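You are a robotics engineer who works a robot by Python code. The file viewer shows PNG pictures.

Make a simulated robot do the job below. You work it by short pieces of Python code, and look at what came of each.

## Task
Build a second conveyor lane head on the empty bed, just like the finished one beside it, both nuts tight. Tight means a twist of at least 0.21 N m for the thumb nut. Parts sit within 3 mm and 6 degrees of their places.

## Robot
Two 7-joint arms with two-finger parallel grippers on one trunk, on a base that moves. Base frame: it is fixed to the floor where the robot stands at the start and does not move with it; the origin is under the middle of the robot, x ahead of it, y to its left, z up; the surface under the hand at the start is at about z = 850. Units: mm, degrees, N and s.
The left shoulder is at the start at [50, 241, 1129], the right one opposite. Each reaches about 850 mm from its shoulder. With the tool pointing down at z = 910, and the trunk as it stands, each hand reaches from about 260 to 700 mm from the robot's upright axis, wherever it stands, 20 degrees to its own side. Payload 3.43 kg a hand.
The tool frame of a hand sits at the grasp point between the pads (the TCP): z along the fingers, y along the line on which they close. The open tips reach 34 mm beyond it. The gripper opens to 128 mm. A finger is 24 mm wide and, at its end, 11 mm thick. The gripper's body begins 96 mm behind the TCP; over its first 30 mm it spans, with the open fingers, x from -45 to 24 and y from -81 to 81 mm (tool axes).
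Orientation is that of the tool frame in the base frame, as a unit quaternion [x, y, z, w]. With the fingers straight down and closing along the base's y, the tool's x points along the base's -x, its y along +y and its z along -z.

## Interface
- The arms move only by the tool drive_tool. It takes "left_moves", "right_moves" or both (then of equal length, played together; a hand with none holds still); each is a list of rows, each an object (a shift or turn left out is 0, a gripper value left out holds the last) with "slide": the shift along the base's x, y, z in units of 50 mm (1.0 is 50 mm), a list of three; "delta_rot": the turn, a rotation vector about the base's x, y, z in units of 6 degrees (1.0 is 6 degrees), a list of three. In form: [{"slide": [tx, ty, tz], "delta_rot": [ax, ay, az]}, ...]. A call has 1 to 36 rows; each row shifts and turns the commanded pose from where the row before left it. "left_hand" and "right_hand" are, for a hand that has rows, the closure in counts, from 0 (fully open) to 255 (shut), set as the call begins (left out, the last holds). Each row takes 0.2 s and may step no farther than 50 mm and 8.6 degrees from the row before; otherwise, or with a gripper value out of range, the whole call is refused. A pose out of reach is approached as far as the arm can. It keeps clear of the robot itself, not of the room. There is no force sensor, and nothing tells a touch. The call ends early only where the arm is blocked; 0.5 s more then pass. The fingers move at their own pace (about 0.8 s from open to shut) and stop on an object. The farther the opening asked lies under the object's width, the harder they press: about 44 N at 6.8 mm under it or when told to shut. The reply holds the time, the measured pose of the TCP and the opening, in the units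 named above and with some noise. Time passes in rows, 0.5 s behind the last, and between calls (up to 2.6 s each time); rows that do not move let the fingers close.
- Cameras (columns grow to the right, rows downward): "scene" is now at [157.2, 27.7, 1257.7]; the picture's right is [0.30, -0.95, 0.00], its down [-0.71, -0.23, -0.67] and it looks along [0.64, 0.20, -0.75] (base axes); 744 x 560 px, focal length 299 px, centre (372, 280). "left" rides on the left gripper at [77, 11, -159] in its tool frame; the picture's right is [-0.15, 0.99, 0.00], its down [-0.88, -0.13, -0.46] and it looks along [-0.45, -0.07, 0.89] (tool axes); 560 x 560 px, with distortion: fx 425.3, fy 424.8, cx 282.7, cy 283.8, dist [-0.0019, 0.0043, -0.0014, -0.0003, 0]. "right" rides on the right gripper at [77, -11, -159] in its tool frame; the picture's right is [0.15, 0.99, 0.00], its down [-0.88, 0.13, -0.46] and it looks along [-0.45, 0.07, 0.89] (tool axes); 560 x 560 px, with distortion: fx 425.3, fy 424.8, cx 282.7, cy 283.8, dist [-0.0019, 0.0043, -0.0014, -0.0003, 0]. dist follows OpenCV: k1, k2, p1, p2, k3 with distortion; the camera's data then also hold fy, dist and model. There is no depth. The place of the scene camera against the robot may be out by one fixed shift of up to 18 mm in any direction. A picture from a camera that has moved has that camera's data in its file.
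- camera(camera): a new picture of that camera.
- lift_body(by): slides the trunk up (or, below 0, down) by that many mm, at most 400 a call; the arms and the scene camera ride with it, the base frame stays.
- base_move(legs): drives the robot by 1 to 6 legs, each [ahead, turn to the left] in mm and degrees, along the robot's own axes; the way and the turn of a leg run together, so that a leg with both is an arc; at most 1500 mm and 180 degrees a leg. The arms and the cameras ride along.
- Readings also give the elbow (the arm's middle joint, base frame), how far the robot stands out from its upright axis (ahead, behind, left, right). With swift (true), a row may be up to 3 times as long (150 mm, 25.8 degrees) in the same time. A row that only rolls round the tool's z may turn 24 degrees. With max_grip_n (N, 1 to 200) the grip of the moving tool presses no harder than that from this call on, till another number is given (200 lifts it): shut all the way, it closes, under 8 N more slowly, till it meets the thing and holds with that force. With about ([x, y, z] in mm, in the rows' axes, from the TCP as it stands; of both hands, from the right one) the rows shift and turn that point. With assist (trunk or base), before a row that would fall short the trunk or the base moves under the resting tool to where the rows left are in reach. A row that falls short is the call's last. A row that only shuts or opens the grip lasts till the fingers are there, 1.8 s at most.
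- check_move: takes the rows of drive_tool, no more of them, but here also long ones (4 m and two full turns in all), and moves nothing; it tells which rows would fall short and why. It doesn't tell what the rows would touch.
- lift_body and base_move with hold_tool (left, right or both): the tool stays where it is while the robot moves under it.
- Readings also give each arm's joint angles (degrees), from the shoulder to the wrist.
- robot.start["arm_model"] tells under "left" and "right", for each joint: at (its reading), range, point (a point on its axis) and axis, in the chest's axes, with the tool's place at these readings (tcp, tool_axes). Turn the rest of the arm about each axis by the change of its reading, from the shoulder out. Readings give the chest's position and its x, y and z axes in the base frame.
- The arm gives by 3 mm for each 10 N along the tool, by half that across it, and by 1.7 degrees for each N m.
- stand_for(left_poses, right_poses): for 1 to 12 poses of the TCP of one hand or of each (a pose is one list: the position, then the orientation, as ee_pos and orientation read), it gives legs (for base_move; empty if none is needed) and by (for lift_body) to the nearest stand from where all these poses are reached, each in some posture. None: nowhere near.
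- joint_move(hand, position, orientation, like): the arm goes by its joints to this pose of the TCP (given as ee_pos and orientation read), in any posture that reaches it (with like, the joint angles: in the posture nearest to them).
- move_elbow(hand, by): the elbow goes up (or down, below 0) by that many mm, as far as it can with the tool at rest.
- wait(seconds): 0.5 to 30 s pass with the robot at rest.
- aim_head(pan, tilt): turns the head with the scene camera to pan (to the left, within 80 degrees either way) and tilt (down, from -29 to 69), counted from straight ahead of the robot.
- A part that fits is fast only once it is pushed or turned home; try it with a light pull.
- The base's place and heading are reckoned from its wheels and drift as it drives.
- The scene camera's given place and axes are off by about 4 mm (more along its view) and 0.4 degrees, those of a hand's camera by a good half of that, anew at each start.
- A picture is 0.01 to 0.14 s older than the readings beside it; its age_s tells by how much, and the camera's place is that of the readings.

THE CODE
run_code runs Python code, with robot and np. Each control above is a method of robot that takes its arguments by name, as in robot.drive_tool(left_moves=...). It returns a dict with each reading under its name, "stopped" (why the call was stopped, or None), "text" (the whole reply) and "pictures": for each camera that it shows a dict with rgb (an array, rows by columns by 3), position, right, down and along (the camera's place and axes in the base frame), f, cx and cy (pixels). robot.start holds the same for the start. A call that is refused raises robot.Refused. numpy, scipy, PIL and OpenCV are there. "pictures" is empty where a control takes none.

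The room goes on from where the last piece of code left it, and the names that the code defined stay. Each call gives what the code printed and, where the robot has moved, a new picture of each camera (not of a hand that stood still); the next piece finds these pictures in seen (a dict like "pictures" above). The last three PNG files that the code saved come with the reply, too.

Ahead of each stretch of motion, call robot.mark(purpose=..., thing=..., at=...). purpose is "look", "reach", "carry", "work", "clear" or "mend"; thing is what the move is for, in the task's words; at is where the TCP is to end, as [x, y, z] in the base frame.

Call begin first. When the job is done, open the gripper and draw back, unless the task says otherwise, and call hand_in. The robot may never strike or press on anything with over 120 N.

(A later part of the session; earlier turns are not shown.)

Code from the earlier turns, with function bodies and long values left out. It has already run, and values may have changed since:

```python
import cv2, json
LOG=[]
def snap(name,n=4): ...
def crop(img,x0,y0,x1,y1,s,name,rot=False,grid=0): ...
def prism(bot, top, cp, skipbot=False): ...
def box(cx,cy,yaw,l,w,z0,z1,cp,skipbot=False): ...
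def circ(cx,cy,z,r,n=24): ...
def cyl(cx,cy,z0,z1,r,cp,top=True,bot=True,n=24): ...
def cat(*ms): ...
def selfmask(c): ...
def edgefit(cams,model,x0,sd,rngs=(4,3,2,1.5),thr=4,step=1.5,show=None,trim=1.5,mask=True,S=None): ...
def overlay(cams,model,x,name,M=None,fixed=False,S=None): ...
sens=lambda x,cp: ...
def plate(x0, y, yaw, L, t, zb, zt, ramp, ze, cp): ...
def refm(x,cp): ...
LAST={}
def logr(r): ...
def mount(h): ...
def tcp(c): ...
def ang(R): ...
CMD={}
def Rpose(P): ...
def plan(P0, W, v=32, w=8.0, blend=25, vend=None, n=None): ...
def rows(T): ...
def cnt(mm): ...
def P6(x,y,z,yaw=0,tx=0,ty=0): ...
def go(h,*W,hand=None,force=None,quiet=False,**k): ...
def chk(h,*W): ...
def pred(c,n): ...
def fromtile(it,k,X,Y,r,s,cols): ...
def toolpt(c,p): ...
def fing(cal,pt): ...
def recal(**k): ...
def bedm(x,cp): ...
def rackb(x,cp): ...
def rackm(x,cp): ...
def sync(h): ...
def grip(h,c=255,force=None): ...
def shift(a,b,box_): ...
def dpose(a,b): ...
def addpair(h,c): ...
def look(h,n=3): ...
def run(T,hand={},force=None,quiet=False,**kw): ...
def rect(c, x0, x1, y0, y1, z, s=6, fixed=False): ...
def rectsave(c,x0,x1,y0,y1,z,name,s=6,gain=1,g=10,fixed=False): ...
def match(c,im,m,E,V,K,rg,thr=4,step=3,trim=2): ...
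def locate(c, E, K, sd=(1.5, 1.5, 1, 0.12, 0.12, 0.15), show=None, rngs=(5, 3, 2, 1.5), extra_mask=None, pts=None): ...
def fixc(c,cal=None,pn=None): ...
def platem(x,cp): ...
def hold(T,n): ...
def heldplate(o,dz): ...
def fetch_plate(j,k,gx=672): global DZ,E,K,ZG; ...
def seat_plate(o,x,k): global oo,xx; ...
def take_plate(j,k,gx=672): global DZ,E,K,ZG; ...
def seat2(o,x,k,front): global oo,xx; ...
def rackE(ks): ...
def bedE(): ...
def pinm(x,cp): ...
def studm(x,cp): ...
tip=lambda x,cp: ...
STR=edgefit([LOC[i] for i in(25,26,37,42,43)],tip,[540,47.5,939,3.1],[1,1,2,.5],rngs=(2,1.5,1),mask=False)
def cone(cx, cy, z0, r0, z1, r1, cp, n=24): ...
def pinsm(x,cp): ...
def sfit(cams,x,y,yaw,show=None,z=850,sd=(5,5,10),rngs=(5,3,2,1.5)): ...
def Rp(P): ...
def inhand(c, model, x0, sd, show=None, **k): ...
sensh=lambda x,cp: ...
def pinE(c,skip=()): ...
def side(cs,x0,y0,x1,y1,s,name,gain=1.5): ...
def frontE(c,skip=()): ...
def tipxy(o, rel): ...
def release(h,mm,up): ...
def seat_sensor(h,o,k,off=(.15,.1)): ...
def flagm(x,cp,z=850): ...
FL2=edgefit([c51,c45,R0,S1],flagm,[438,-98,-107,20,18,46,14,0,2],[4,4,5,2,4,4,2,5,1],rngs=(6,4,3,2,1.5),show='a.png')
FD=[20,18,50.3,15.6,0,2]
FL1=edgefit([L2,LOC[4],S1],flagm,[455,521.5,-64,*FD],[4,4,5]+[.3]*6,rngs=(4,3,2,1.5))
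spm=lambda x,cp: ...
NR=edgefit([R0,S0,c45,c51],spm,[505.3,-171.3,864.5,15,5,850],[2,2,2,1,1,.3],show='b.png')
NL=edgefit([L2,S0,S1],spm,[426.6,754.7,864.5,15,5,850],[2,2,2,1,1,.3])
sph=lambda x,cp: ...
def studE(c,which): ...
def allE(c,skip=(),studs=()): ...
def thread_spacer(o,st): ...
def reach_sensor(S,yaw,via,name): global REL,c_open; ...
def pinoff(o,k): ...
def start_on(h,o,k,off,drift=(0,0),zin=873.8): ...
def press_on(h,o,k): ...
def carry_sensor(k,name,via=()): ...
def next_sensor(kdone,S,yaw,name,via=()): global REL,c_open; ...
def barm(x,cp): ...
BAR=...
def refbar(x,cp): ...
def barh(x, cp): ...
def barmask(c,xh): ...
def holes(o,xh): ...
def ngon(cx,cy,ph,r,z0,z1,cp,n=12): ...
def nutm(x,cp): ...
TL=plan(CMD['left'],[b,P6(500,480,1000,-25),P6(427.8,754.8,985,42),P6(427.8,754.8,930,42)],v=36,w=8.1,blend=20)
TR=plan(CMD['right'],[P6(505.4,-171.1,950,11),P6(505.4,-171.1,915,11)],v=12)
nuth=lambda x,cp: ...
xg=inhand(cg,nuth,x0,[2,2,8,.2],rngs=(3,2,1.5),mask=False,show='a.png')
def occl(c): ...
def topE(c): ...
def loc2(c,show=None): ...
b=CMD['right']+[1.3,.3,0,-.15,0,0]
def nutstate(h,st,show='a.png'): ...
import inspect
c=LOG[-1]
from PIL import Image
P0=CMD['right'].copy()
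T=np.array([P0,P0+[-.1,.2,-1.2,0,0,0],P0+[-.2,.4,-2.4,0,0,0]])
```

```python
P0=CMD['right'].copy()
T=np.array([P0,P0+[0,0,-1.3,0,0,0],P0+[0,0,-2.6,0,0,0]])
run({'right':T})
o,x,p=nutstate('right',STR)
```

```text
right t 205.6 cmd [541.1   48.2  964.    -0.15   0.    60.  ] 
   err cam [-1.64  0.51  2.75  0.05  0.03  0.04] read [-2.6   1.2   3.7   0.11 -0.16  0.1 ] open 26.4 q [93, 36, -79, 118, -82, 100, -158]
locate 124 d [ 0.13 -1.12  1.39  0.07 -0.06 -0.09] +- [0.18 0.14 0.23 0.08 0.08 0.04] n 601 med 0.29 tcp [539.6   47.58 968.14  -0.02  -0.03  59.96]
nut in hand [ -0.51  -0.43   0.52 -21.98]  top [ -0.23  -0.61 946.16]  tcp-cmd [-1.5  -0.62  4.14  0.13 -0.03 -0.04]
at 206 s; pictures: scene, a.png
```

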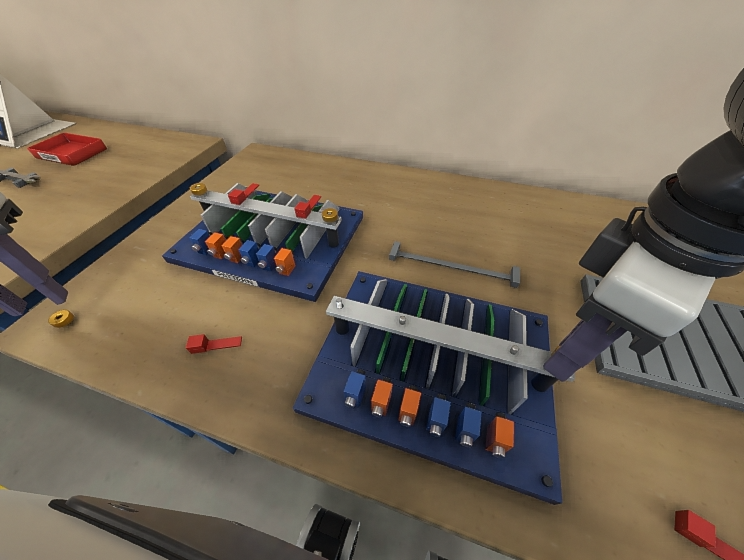

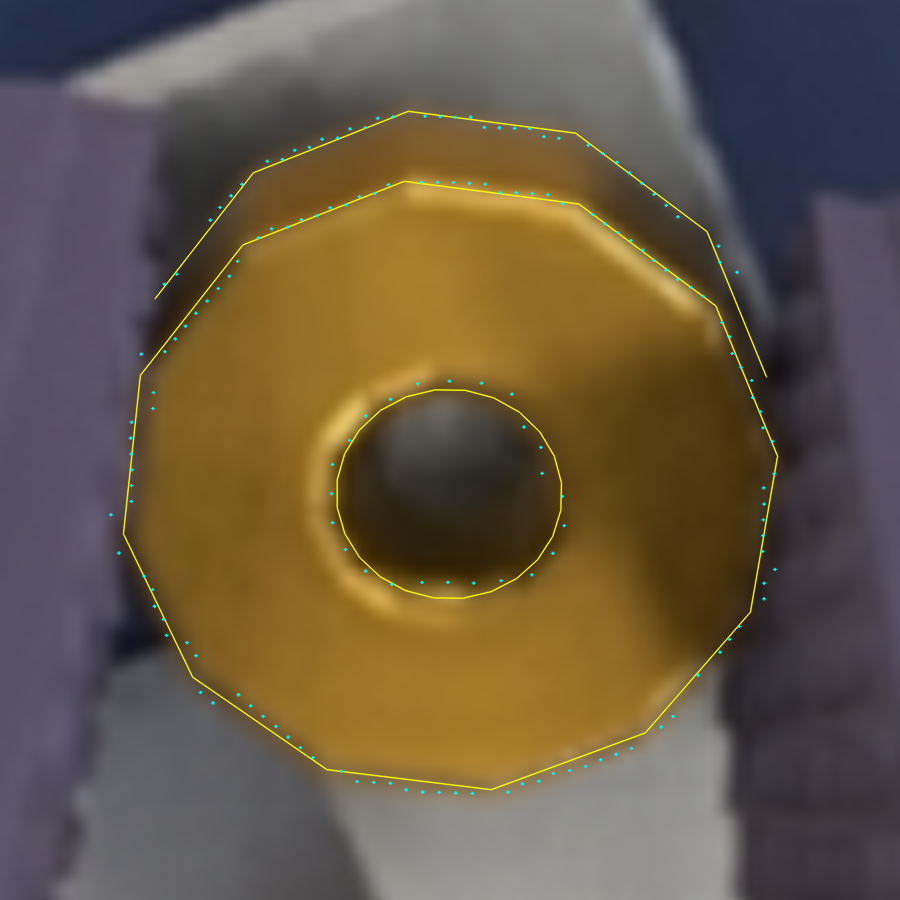

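```python
def roll(h,yaw,w=22,hand=None,force=None,quiet=False):
    P0=CMD[h].copy();P1=P0.copy();P1[5]=yaw
    return run({h:plan(P0,[P1],w=w)},{h:hand},force,quiet)
roll('right',-120)
xg=np.array([-.4,-.4,0,-22.])
o,x,p=nutstate('right',STR)
```

```text
right t 208.0 cmd [ 541.1    48.2   964.     -0.15    0.   -120.  ] 
   err cam [-1.01 -0.61  2.48 -0.31  0.04 -0.24] read [-1.8  -0.2   1.9  -0.28  0.28 -0.16] open 26.4 q [102, 37, -89, 117, -78, 94, 21]
locate 125 d [-0.11  0.27  0.16 -0.1  -0.01  0.46] +- [0.19 0.1  0.13 0.08 0.08 0.03] n 611 med 0.32 tcp [ 539.99   47.86  966.64   -0.56    0.02 -119.78]
nut in hand [ -0.28  -0.57   0.97 -21.8 ]  top [ -0.33   0.65 944.84]  tcp-cmd [-1.11 -0.34  2.64 -0.41  0.02  0.22]
at 208 s; pictures: scene, right, a.png
```

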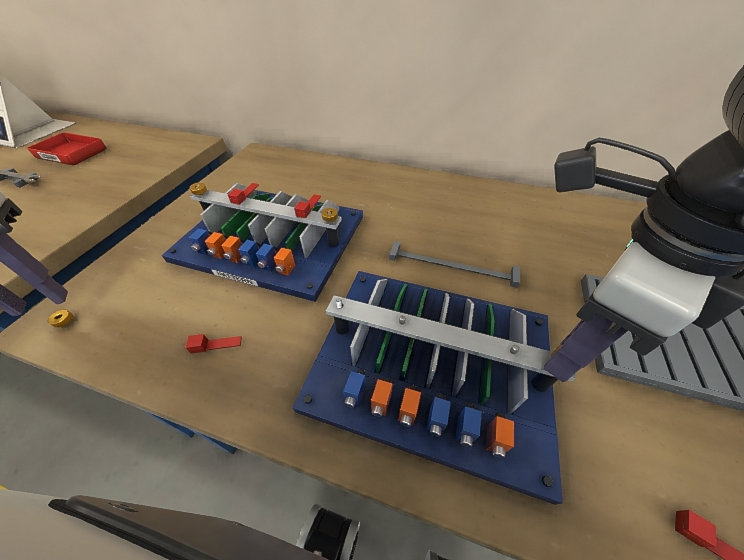

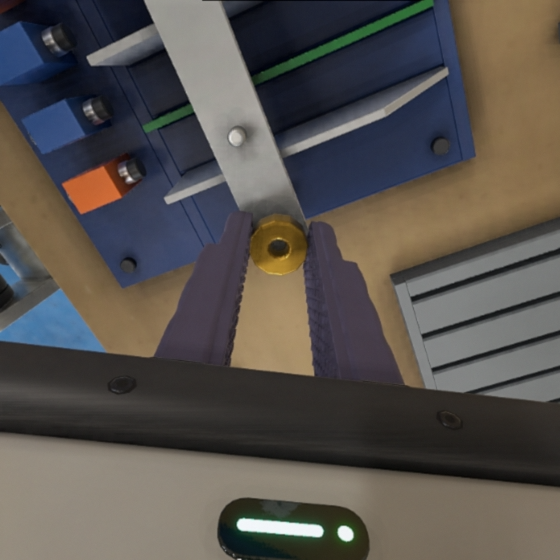

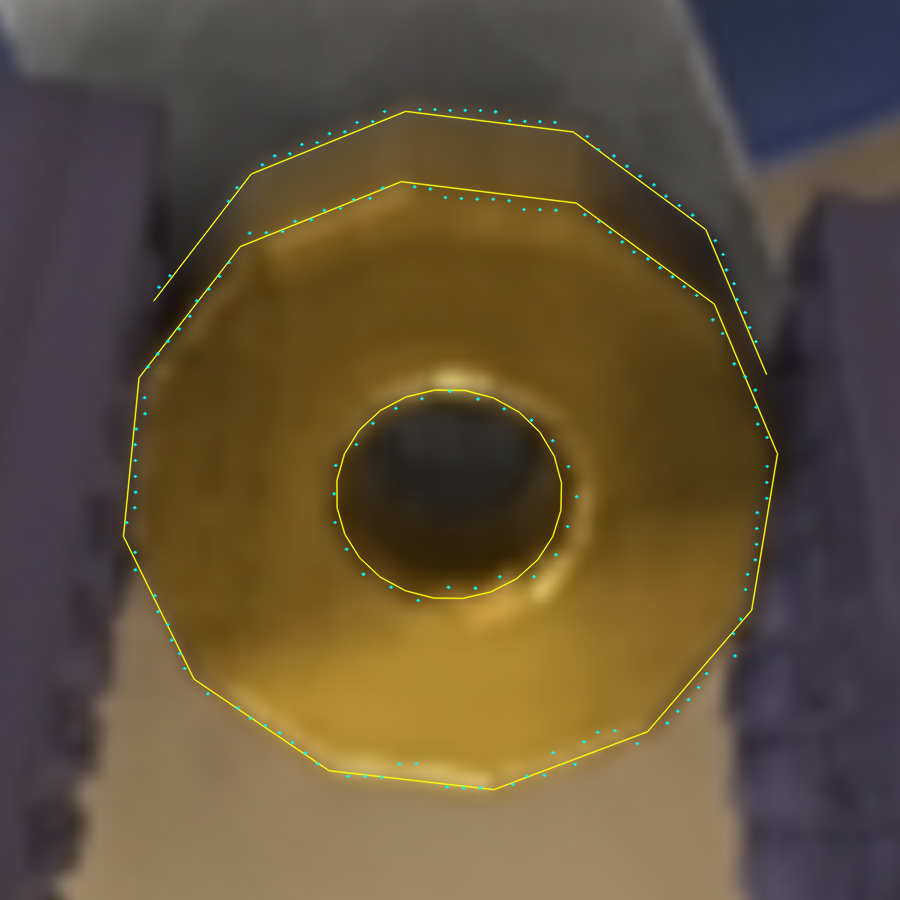

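```python
roll('right',-268)
o,x,p=nutstate('right',STR)
```

```text
right t 209.9 cmd [ 541.1    48.2   964.     -0.15    0.   -268.  ] 
   err cam [-3.47  0.32  2.57 -0.    0.04 -0.14] read [ 0.    0.8   1.6   0.07 -0.08 -0.06] open 26.4 q [112, 36, -100, 117, -73, 85, 167]
locate 126 d [ 1.66 -1.02 -0.63 -0.    0.06  0.24] +- [0.25 0.15 0.15 0.09 0.09 0.05] n 390 med 0.24 tcp [ 539.28   47.5   965.95   -0.15    0.1  -267.9 ]
nut in hand [ -0.44  -0.21  -0.74 -21.77]  top [ -0.48  -0.52 944.18]  tcp-cmd [-1.82 -0.7   1.95 -0.    0.1   0.1 ]
at 210 s; pictures: scene, right, a.png
```

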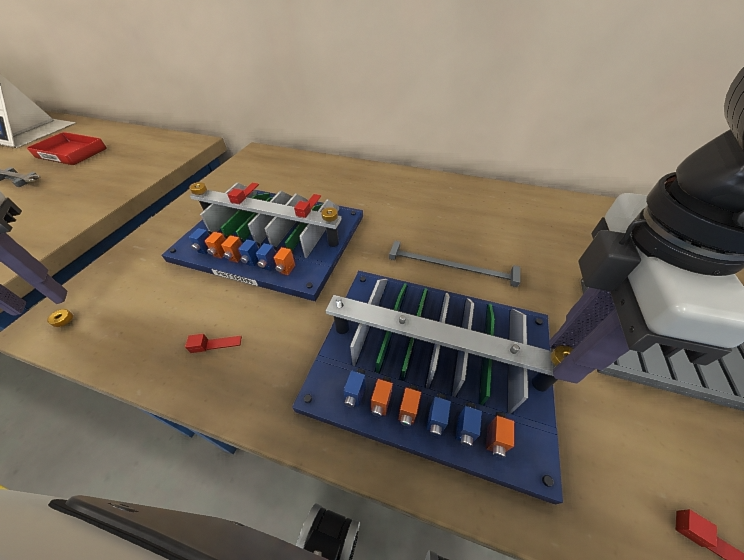

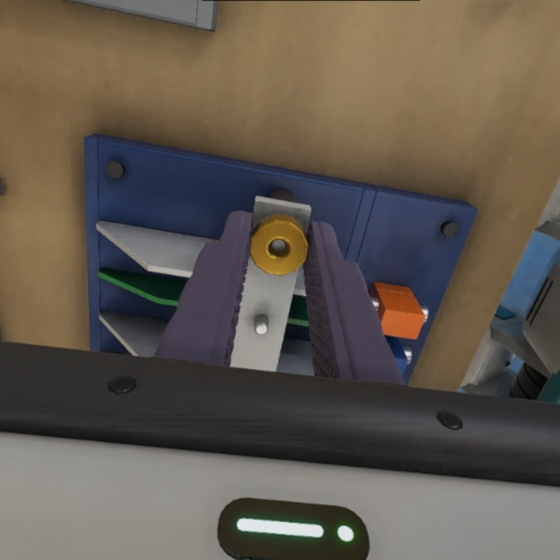

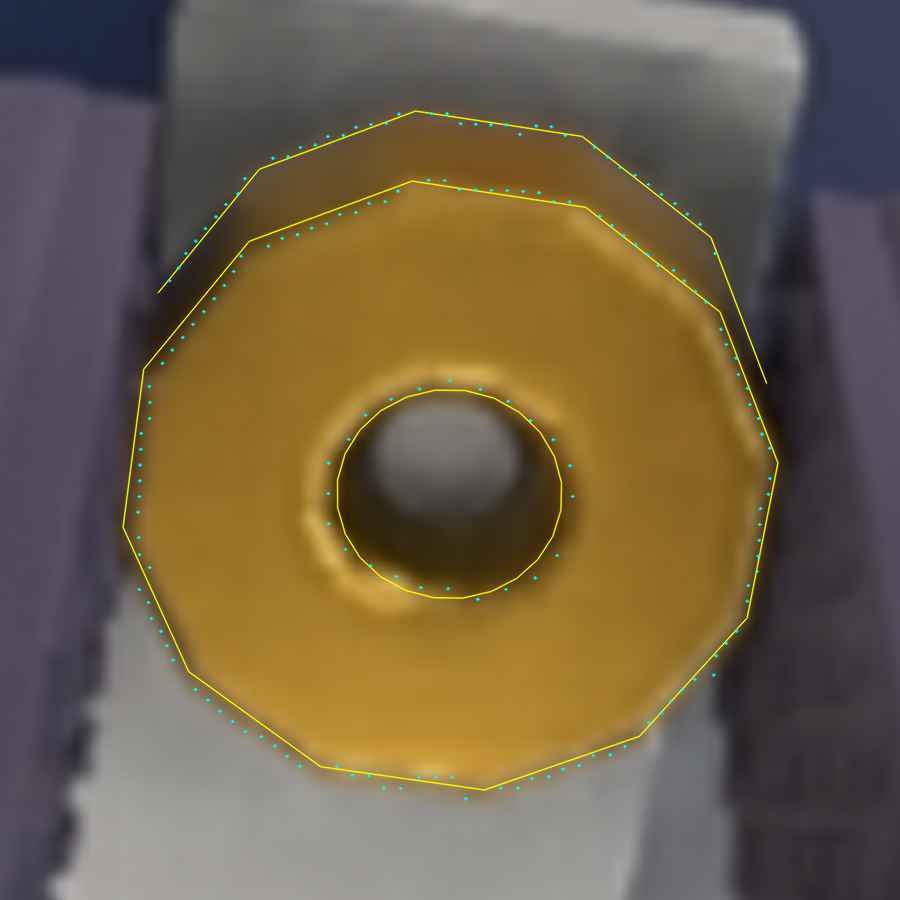

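```python
def stroke(h,yaw,dz=0,hand=None,force=None,w=22,quiet=False,dxy=(0,0)):
    P0=CMD[h].copy();P1=P0.copy();P1[5]=yaw;P1[2]+=dz;P1[:2]+=dxy
    pre=[P0] if hand is not None else []
    try:
        return run({h:np.array(pre+list(plan(P0,[P1],w=w)))},{h:hand},force,quiet)
    except robot.Refused as e:
        print('refused',e)
        Pm=P1.copy();Pm[5]=P0[5]
        return run({h:np.array(pre+[P0]+list(plan(Pm,[P1],w=w)))},{h:hand},force,quiet)
stroke('right',62,0,hand=cnt(36))
o,x,p=nutstate('right',STR)
```

```text
right t 214.3 cmd [541.1   48.2  964.    -0.15   0.    62.  ] 
   err cam [-2.18  1.53  0.3   0.34 -0.19  0.07] read [-1.3   0.6   0.8   0.33 -0.29  0.1 ] open 36.4 q [92, 37, -79, 118, -83, 100, -160]
locate 127 d [ 0.87 -2.43  1.91  0.   -0.11 -0.61] +- [0.18 0.15 0.25 0.09 0.08 0.04] n 550 med 0.24 tcp [539.79  47.29 966.21   0.19  -0.31  61.46]
nut in hand [ -0.3    0.04   0.29 -21.48]  top [ -0.23  -0.41 944.73]  tcp-cmd [-1.31 -0.91  2.21  0.34 -0.31 -0.54]
at 214 s; pictures: scene, right, a.png
```

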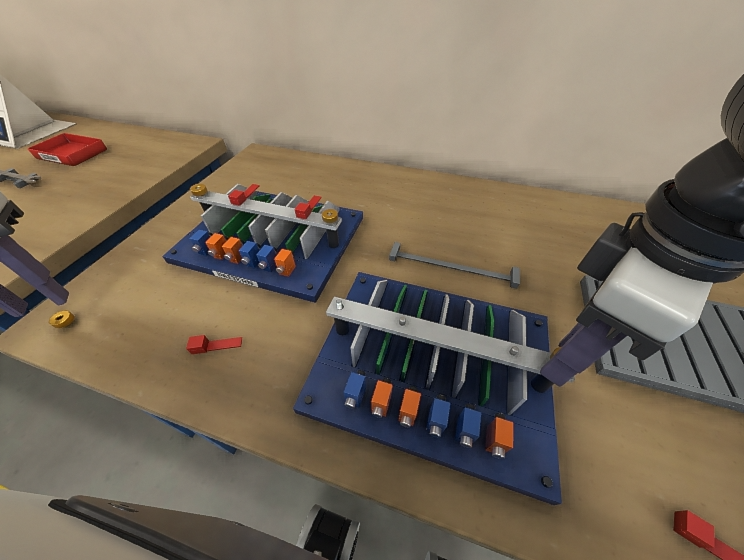

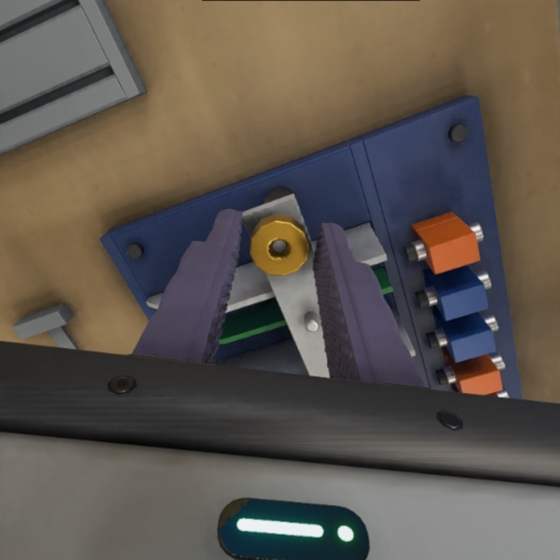

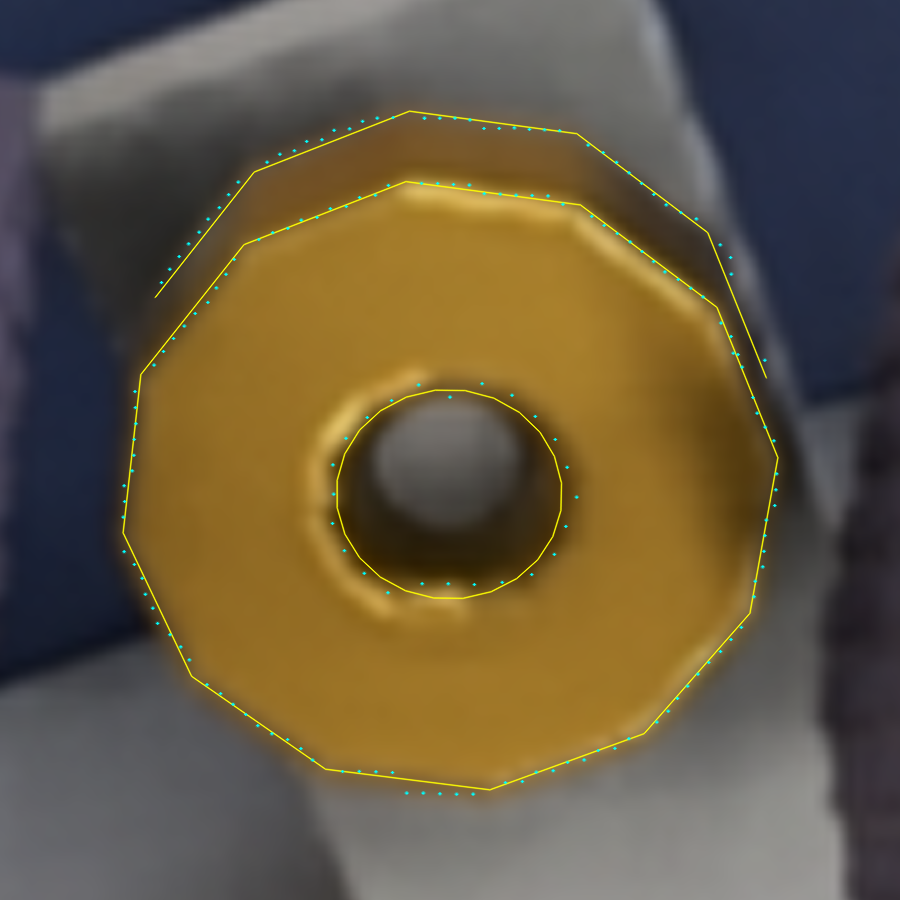

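```python
stroke('right',-268,-1.8,hand=255,force=20)
o,x,p=nutstate('right',STR)
```

```text
right t 219.5 cmd [ 541.1    48.2   962.2    -0.15    0.   -268.  ] 
   err cam [-1.35 -0.24  0.49  0.12  0.21 -0.14] read [-2.4   1.8   1.6   0.07  0.08 -0.06] open 26.3 q [112, 37, -100, 117, -73, 85, 167]
locate 128 d [-0.19 -0.33  0.89  0.01  0.04  0.52] +- [0.24 0.15 0.15 0.1  0.09 0.05] n 388 med 0.26 tcp [ 539.56   47.63  963.58   -0.02    0.25 -267.62]
nut in hand [ -0.09  -0.09  -1.19 -21.83]  top [ -0.4    0.01 941.74]  tcp-cmd [-1.54 -0.57  1.38  0.13  0.25  0.38]
at 219 s; pictures: scene, right, a.png
```

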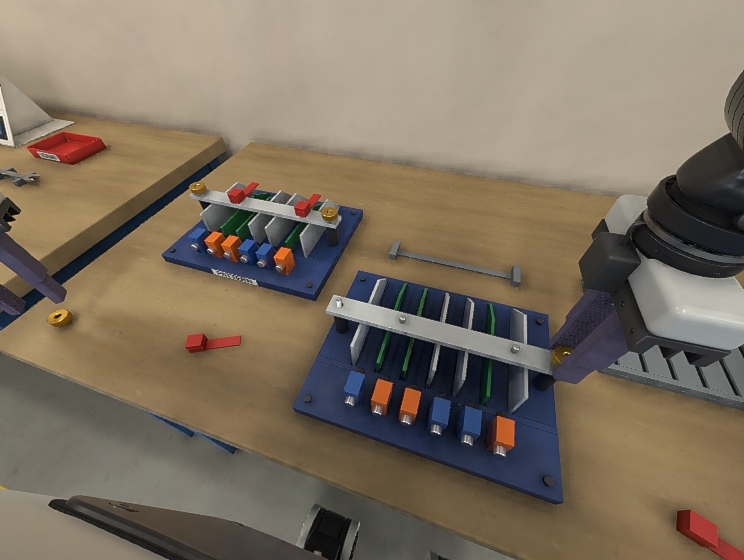

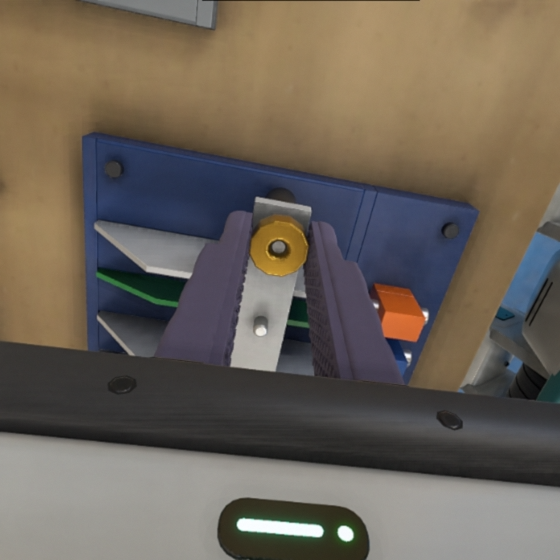

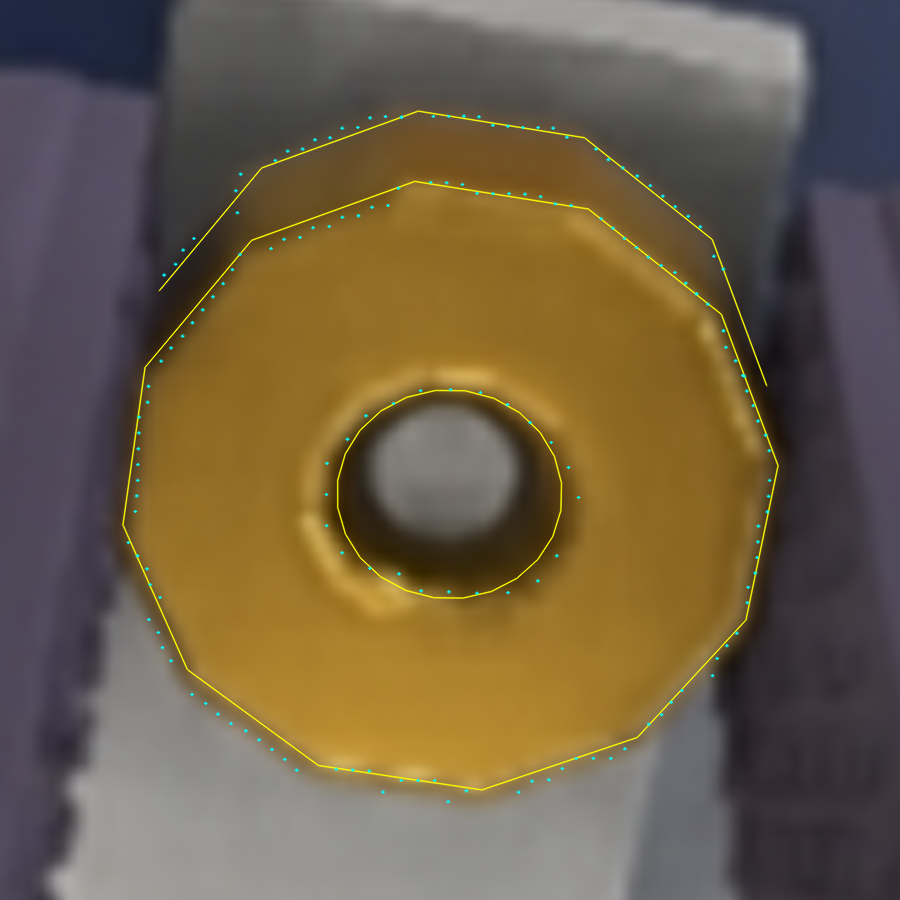

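```python
import io,contextlib
def quietly(f,*a,**k):
    with contextlib.redirect_stdout(io.StringIO()): return f(*a,**k)
def nstat(h,st,show=None):
    o,x,p=quietly(nutstate,h,st,show)
    lag=LAST[h]['m'][5]-CMD[h][5]
    print('yaw %.0f lag read %.2f vis %.2f  phase %.1f  open %.1f top %.2f inhand'%(CMD[h][5],lag,o['tcp'][5]-CMD[h][5],x[2],LAST[h]['o'],p[2]),x[[0,1,3]],'tcp-cmd',(o['tcp']-CMD[h])[:3])
    return lag,x,p
stroke('right',62,0,hand=cnt(36),quiet=True);nstat('right',STR)
stroke('right',-108,-1.0,hand=255,force=20,quiet=True);lag,x,p=nstat('right',STR,'a.png')
while lag<.45 and abs(x[2])<3 and LAST['right']['o']<26.9 and CMD['right'][5]>-260:
    stroke('right',CMD['right'][5]-40,-.2,quiet=True);lag,x,p=nstat('right',STR,'a.png')
```

```text
yaw 62 lag read -0.04 vis -0.51  phase 0.1  open 36.5 top 943.47 inhand [ -0.67  -0.42 -21.63] tcp-cmd [-1.59 -0.29  2.9 ]
yaw -108 lag read -0.15 vis -0.09  phase -1.9  open 26.6 top 940.92 inhand [ -0.34  -0.49 -22.02] tcp-cmd [-0.87 -0.67  1.74]
yaw -148 lag read -0.14 vis 0.13  phase 0.2  open 26.6 top 941.13 inhand [ -0.06  -0.37 -21.91] tcp-cmd [-1.47 -0.69  2.04]
yaw -188 lag read -0.02 vis -0.04  phase 0.5  open 26.6 top 940.41 inhand [  0.16  -0.15 -22.36] tcp-cmd [-1.2  -0.79  1.97]
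yaw -228 lag read -0.18 vis 0.13  phase 0.5  open 26.6 top 940.65 inhand [  0.01  -0.02 -22.16] tcp-cmd [-1.77 -0.67  2.21]
yaw -268 lag read -0.06 vis 0.72  phase 0.2  open 26.6 top 940.39 inhand [ -0.3    0.02 -21.92] tcp-cmd [-1.85 -0.37  1.91]
at 232 s; pictures: scene, a.png
```

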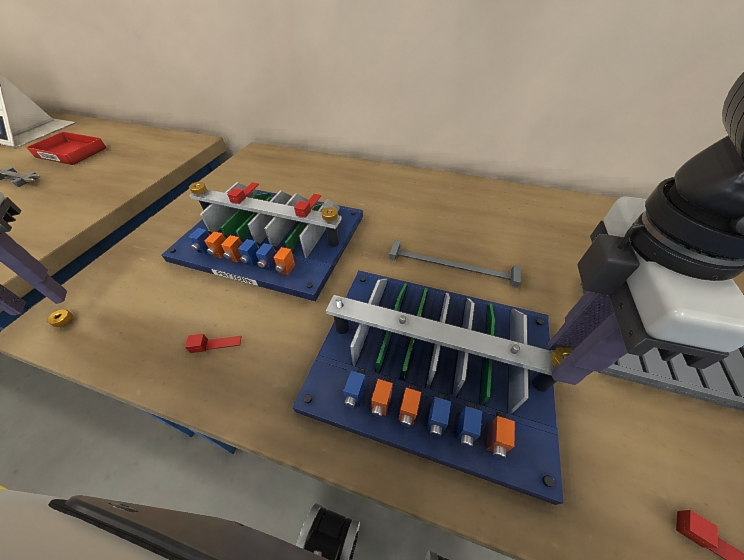

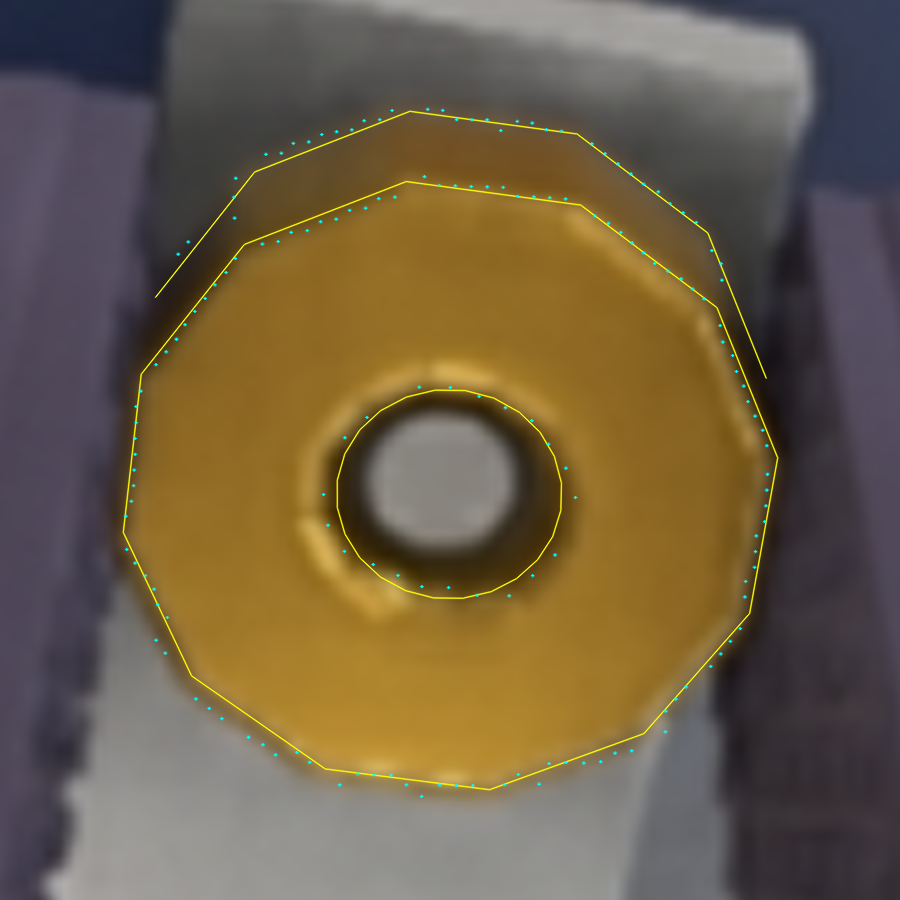

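```python
stroke('right',-88,0,hand=cnt(36),quiet=True);nstat('right',STR)
stroke('right',-110,-.1,hand=255,force=20,quiet=True);lag,x,p=nstat('right',STR,'a.png')
while lag<.4 and abs(x[2])<3 and LAST['right']['o']<26.9 and CMD['right'][5]>-248:
    stroke('right',CMD['right'][5]-22,-.1,quiet=True);lag,x,p=nstat('right',STR,'a.png')
```

```text
yaw -88 lag read -0.02 vis -1.16  phase 3.7  open 36.5 top 940.00 inhand [  0.65  -0.71 -21.71] tcp-cmd [-0.28 -0.12  1.31]
yaw -110 lag read -0.07 vis 0.40  phase -0.4  open 26.6 top 940.02 inhand [  1.11  -0.46 -21.96] tcp-cmd [-0.52  0.55  1.67]
yaw -132 lag read 0.06 vis 1.12  phase -0.4  open 26.6 top 940.82 inhand [  1.09  -0.42 -21.5 ] tcp-cmd [-0.65  0.06  2.11]
yaw -154 lag read -0.29 vis -0.42  phase 0.1  open 26.6 top 940.22 inhand [  1.48  -0.27 -21.9 ] tcp-cmd [-0.38 -0.19  2.01]
yaw -176 lag read -0.03 vis 0.56  phase -1.3  open 26.6 top 939.65 inhand [  1.55  -0.15 -22.15] tcp-cmd [-0.25 -0.73  1.79]
yaw -198 lag read 0.17 vis 0.51  phase 2.0  open 26.6 top 938.53 inhand [  2.05  -0.23 -22.93] tcp-cmd [-0.36 -0.93  1.55]
yaw -220 lag read 0.11 vis 0.43  phase -0.6  open 26.6 top 939.48 inhand [  1.44   0.01 -22.02] tcp-cmd [-0.84 -1.3   1.71]
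yaw -242 lag read 0.11 vis 0.56  phase 0.0  open 26.6 top 939.79 inhand [  1.31   0.06 -21.86] tcp-cmd [-1.28 -1.55  1.95]
yaw -264 lag read -0.17 vis 0.23  phase -0.7  open 26.6 top 939.69 inhand [  1.06   0.09 -21.65] tcp-cmd [-1.26 -1.47  1.74]
at 243 s; pictures: scene, right, a.png
```

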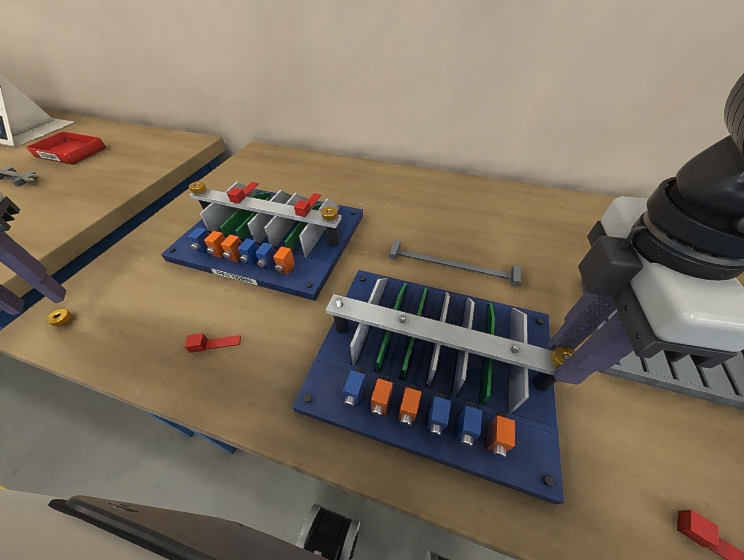

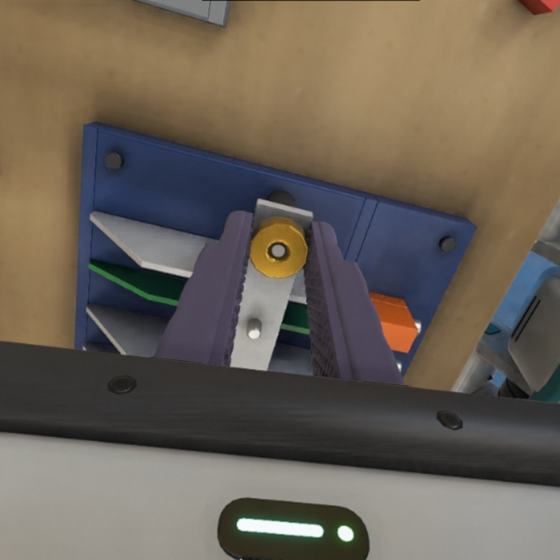

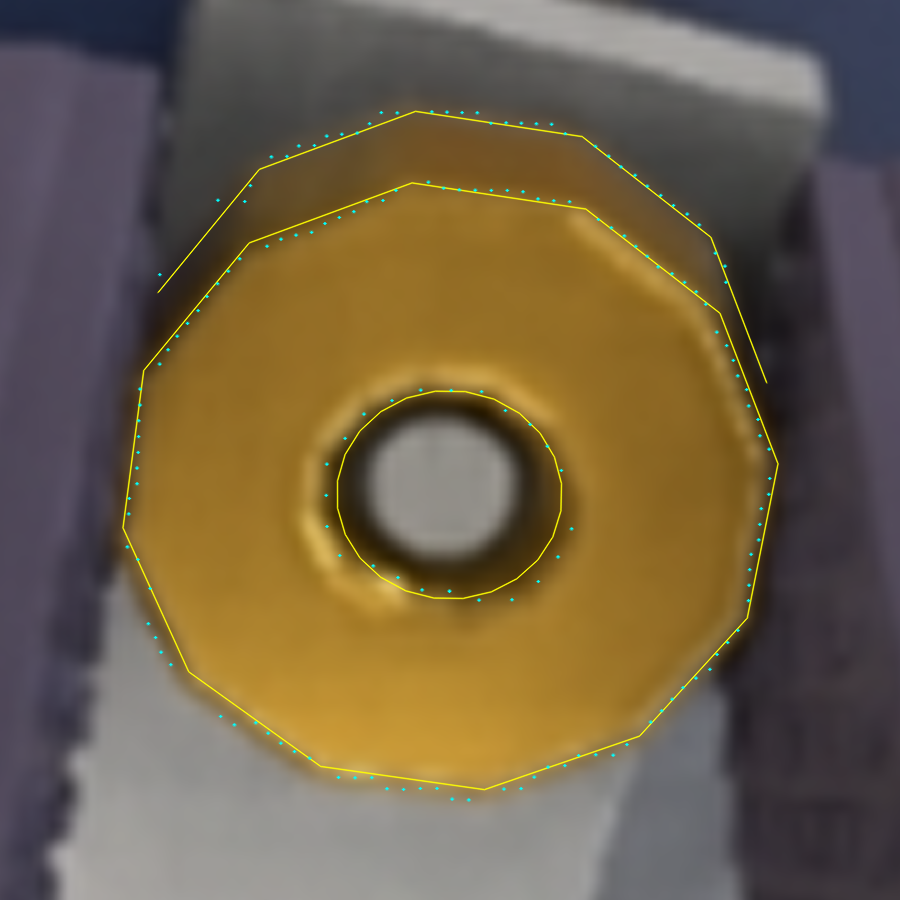

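```python
stroke('right',CMD['right'][5]+300,0.3,hand=cnt(36),quiet=True);nstat('right',STR)
stroke('right',CMD['right'][5]-44,-.1,hand=255,force=20,quiet=True);lag,x,p=nstat('right',STR,'a.png')
while lag<.4 and abs(x[2])<3.5 and LAST['right']['o']<26.9 and CMD['right'][5]>-226:
    stroke('right',CMD['right'][5]-44,-.1,quiet=True);lag,x,p=nstat('right',STR,'a.png')
```

```text
yaw 36 lag read 0.10 vis -0.10  phase -0.2  open 36.6 top 940.08 inhand [ -1.5   -0.11 -20.47] tcp-cmd [-0.54  0.4   0.66]
yaw -8 lag read -0.07 vis 0.64  phase -0.8  open 26.2 top 939.45 inhand [ -0.95  -0.35 -21.04] tcp-cmd [-0.43 -0.32  0.69]
yaw -52 lag read -0.47 vis 0.08  phase 0.2  open 26.2 top 938.24 inhand [ -0.68  -0.37 -21.95] tcp-cmd [-0.48 -0.89  0.49]
yaw -96 lag read -0.34 vis 0.14  phase 0.4  open 26.2 top 938.28 inhand [ -0.5   -0.3  -21.99] tcp-cmd [-1.2  -1.12  0.68]
yaw -140 lag read -0.05 vis 0.29  phase 0.2  open 26.2 top 938.81 inhand [ -0.4   -0.28 -21.43] tcp-cmd [-1.74 -0.9   0.75]
yaw -184 lag read 0.00 vis 0.20  phase 0.4  open 26.2 top 938.23 inhand [ -0.12  -0.09 -22.05] tcp-cmd [-1.82 -0.69  0.88]
yaw -228 lag read 0.08 vis 0.31  phase -0.2  open 26.2 top 938.40 inhand [ -0.12   0.09 -21.91] tcp-cmd [-1.86 -0.3   1.01]
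at 255 s; pictures: scene, right, a.png
```

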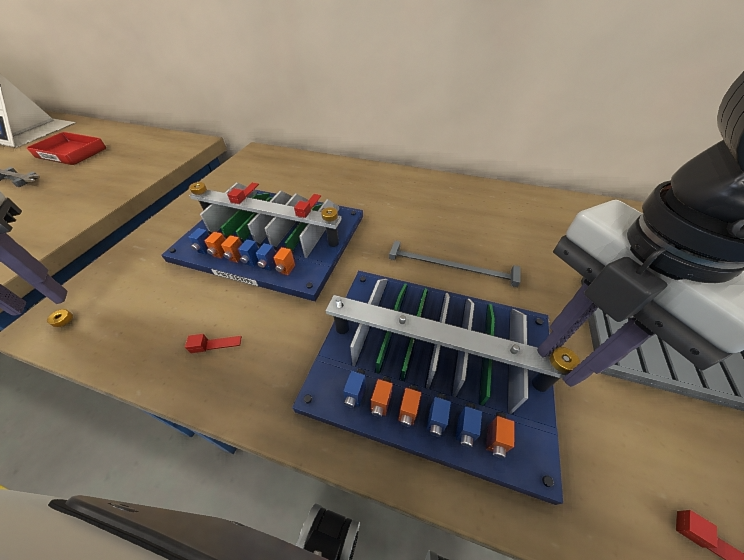

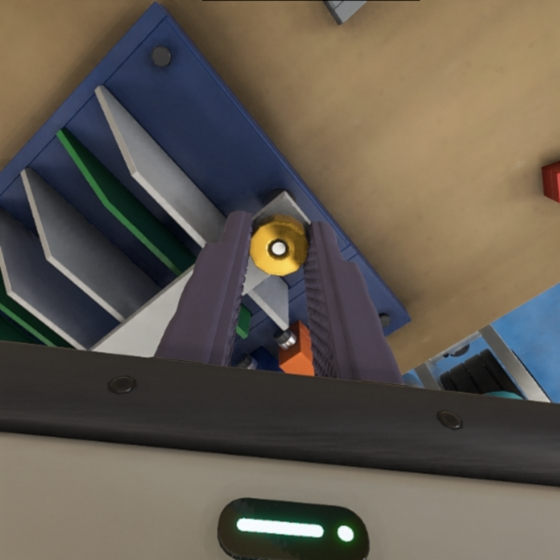

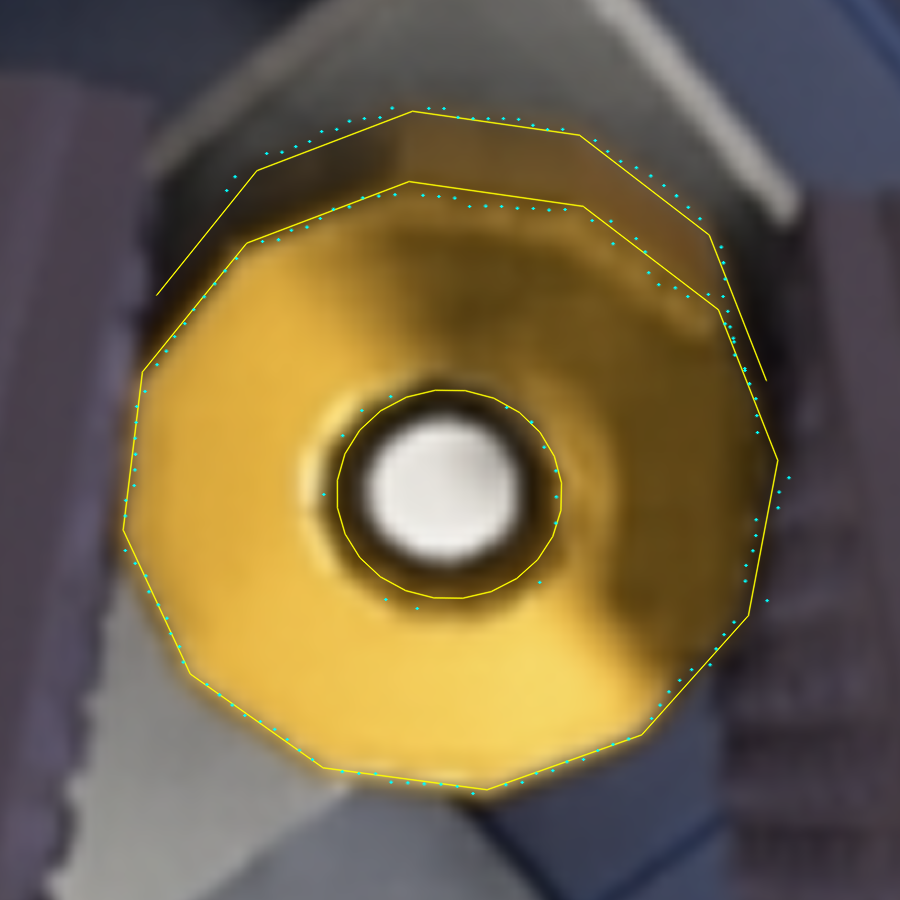

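```python
cs=snap('scene',8)
a=cv2.resize(cs['rgb'][325:405,520:610],None,fx=8,fy=8,interpolation=cv2.INTER_CUBIC)
b=cv2.resize(cs['rgb'][180:260,290:380],None,fx=8,fy=8,interpolation=cv2.INTER_CUBIC)
Image.fromarray(np.hstack([a,b])).save('a.png')
# which logged pictures show the pattern's nuts, and how close
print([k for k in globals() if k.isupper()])
for c in LOG:
    if c['name']!='scene':
        pass
print([(c['id'],c['name'],np.round(c['position']).astype(int).tolist()) for c in LOG if c['name']=='left'][:60])
```

```text
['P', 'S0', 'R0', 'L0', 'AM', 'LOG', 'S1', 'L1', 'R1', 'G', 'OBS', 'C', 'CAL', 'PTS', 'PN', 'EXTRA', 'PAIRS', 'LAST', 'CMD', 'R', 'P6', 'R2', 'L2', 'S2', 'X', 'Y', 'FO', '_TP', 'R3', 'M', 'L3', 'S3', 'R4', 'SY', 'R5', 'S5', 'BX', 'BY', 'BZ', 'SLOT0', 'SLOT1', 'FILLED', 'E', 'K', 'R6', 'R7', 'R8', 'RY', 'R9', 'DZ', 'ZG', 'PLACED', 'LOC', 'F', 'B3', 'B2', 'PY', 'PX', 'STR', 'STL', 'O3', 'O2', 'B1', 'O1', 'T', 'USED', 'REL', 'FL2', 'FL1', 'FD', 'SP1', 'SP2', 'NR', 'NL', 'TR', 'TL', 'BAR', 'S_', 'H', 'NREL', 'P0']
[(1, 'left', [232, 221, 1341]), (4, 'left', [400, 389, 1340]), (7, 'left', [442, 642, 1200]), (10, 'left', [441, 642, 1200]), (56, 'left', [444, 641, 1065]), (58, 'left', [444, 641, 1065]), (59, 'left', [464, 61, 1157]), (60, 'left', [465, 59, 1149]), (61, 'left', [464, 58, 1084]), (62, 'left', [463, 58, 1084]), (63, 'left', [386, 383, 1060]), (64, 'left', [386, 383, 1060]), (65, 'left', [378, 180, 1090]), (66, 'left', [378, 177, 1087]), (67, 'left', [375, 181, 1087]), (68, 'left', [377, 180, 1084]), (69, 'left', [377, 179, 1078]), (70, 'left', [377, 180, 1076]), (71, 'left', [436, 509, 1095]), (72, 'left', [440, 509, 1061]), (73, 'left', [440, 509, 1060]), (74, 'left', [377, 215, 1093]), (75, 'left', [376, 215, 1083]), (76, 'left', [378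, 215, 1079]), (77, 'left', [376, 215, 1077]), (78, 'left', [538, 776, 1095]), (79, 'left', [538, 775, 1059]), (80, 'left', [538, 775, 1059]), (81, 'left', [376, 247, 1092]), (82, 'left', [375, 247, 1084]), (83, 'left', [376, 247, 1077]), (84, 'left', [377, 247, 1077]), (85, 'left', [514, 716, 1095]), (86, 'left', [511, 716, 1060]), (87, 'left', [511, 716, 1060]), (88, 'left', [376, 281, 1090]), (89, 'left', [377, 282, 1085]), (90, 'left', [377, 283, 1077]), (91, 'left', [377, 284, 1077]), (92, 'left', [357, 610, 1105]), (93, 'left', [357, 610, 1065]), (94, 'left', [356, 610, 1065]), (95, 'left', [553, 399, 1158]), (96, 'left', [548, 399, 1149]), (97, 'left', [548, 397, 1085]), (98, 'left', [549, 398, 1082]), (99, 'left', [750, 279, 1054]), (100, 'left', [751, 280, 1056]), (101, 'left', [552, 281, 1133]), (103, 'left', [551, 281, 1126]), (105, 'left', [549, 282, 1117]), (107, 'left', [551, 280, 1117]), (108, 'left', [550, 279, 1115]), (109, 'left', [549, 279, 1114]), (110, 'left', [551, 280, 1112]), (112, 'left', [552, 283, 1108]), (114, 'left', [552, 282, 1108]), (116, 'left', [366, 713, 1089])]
at 255 s; pictures: a.png
```

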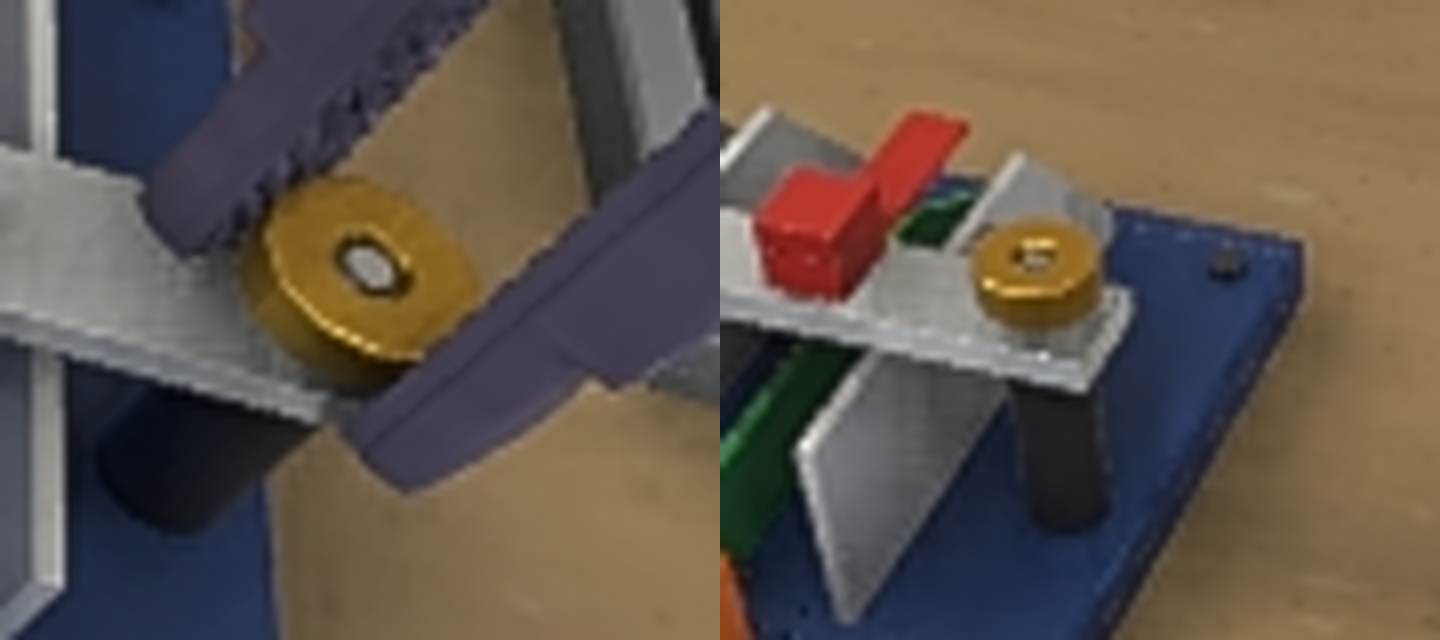

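```python
print(NR,NL,BAR,TR,TL,FD,FL1,FL2)
ids=[c['id'] for c in LOG if c['name']=='right' and c['id']>=122]
OC={i:quietly(loc2,LOG[i]) for i in ids}
for i in ids: print(i,OC[i]['tcp'])
```

```text
[ 505.57 -171.03  863.56   14.02    4.44  849.71] [426.43 754.7  863.71  13.61   5.03 850.03] [739.26 186.11   0.09  28.09 300.46 871.31   7.1  137.92   4.64  49.57 -86.76   9.61   4.  ] [[ 504.   -171.2  1000.5     0.5     0.     -0.35]
 [ 504.19 -171.19  993.8     0.43    0.      1.16]
 [ 504.5  -171.16  982.62    0.32    0.      3.67]
 [ 504.8  -171.14  971.45    0.21    0.      6.15]
 [ 505.07 -171.12  960.27    0.12    0.      8.31]
 [ 505.27 -171.11  949.09    0.05    0.      9.94]
 [ 505.38 -171.1   937.92    0.01    0.     10.86]
 [ 505.4  -171.1   926.74    0.      0.     11.  ]
 [ 505.4  -171.1   918.35    0.      0.     11.  ]
 [ 505.4  -171.1   915.      0.      0.     11.  ]] [[540.92 203.26 949.13  -0.86   0.3  -90.22]
 [540.92 203.26 970.77  -0.45   0.16 -90.22]
 [538.12 222.16 995.3   -0.     0.   -85.77]
 [533.03 256.59 995.96   0.     0.   -77.65]
 [527.94 291.03 996.59   0.     0.   -69.54]
 [522.85 325.47 997.21   0.     0.   -61.42]
 [517.76 359.91 997.83   0.     0.   -53.3 ]
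 [512.66 394.35 998.45   0.     0.   -45.19]
 [507.57 428.78 999.07   0.     0.   -37.07]
 [502.47 463.22 999.69   0.     0.   -28.95]
 [495.5  497.07 999.06   0.     0.   -20.84]
 [486.77 530.36 997.25   0.     0.   -12.72]
 [478.02 563.65 995.43   0.     0.    -4.6 ]
 [469.27 596.94 993.62   0.     0.     3.51]
 [460.53 630.23 991.8    0.     0.    11.63]
 [451.78 663.52 989.98   0.     0.    19.75]
 [443.04 696.81 988.17   0.     0.    27.86]
 [434.29 730.1  986.35   0.     0.    35.98]
 [427.83 754.67 967.87   0.     0.    41.97]
 [427.8  754.8  940.82   0.     0.    42.  ]
 [427.8  754.8  930.     0.     0.    42.  ]] [20, 18, 50.3, 15.6, 0, 2] [454.8  520.15 -63.6   19.84  17.54  50.76  15.45   0.29   2.21] [ 436.11  -98.3  -108.57   20.55   17.85   50.28   15.58   -0.85    2.51]
122 [540.17  47.34 971.99   0.19  -0.09  59.95]
123 [539.82  47.84 968.41  -0.     0.03  59.93]
124 [539.71  47.44 968.2   -0.03  -0.04  59.96]
125 [ 539.88   48.    966.71   -0.55    0.03 -119.78]
126 [ 539.42   47.43  966.02   -0.16    0.08 -267.9 ]
127 [539.86  47.18 966.28   0.18  -0.32  61.47]
128 [ 539.69   47.55  963.63   -0.03    0.24 -267.62]
129 [539.59  47.76 965.15   0.16  -0.27  61.49]
130 [ 540.14   47.65  962.98   -0.55    0.37 -108.09]
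131 [ 539.64   47.65  963.07   -0.47    0.34 -147.87]
132 [ 540.01   47.5   962.79   -0.09    0.34 -188.04]
133 [ 539.47   47.53  962.83    0.1     0.32 -227.87]
134 [ 539.36   47.73  962.32    0.03   -0.01 -267.28]
135 [540.7   48.16 961.71  -0.4   -0.06 -89.16]
136 [ 540.5    48.84  961.98   -0.53    0.33 -109.59]
137 [ 540.4    48.38  962.34   -0.08    0.14 -130.89]
138 [ 540.72   48.11  962.13   -0.25    0.13 -154.42]
139 [ 540.87   47.57  961.81   -0.07    0.25 -175.44]
140 [ 540.79   47.35  961.48   -0.09    0.36 -197.49]
141 [ 540.32   46.95  961.54   -0.12   -0.08 -219.57]
142 [ 539.88   46.66  961.68   -0.3    -0.03 -241.44]
143 [ 539.89   46.7   961.37   -0.17    0.1  -263.77]
144 [540.56  48.53 960.58   0.31  -0.21  35.9 ]
145 [540.63  47.84 960.51  -0.23  -0.09  -7.36]
146 [540.57  47.3  960.2   -0.46   0.03 -51.92]
147 [539.85  47.09 960.29  -0.72   0.37 -95.86]
148 [ 539.34   47.32  960.26   -0.53    0.48 -139.71]
149 [ 539.28   47.52  960.29   -0.      0.56 -183.8 ]
150 [ 539.24   47.9   960.31   -0.01    0.29 -227.69]
at 255 s; pictures: none, as the robot has not moved
```

```python
def barw(x,cp):
    # x: xc at y=STR, yaw, ztop, width, yend, thickness, pin y, pin top
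    xc,yw,zt,w,ye,th,py,pt=x;E=[];V=[]
    X=lambda y:xc-np.tan(np.radians(yw))*(y-47.5)
    for s in(-1,1):
        for y0,y1 in((64,90),(90,120),(120,160)):
            E.append((np.array([X(y0)+s*w/2,y0,zt]),np.array([X(y1)+s*w/2,y1,zt])));V.append(True)
    E.append((np.array([X(ye)-w/2,ye,zt]),np.array([X(ye)+w/2,ye,zt])));V.append(cp[1]<0)
    E.append((np.array([X(ye)-w/2,ye,zt-th]),np.array([X(ye)+w/2,ye,zt-th])));V.append(cp[1]<0)
    return cat((E,V),cone(X(py),py,zt,3.66,pt,3.02,cp)) if False else (E,V)
for grp in ([125,126,124,127],[130,131,134,129],[135,136,137,143,144],[146,147,148,149,150,145]):
    x=edgefit([OC[i] for i in grp],barw,[540.4,0,925,28,32,7,99.5,935],[2,1,4,2,3,3,1,1],rngs=(5,3,2,1.5),show='a.png' if grp[0]==146 else None)
    print(grp,x)
```

```text
[125, 126, 124, 127] [540.38  -0.1  924.03  28.76  30.04   0.1   99.5  935.  ]
[130, 131, 134, 129] [540.46  -0.11 926.17  27.75  29.42   0.17  99.5  935.  ]
[135, 136, 137, 143, 144] [540.27   0.2  920.21  28.79  31.49   1.39  99.5  935.  ]
[146, 147, 148, 149, 150, 145] [540.18  -0.12 924.62  27.92  30.55   0.32  99.5  935.  ]
at 255 s; pictures: a.png
```

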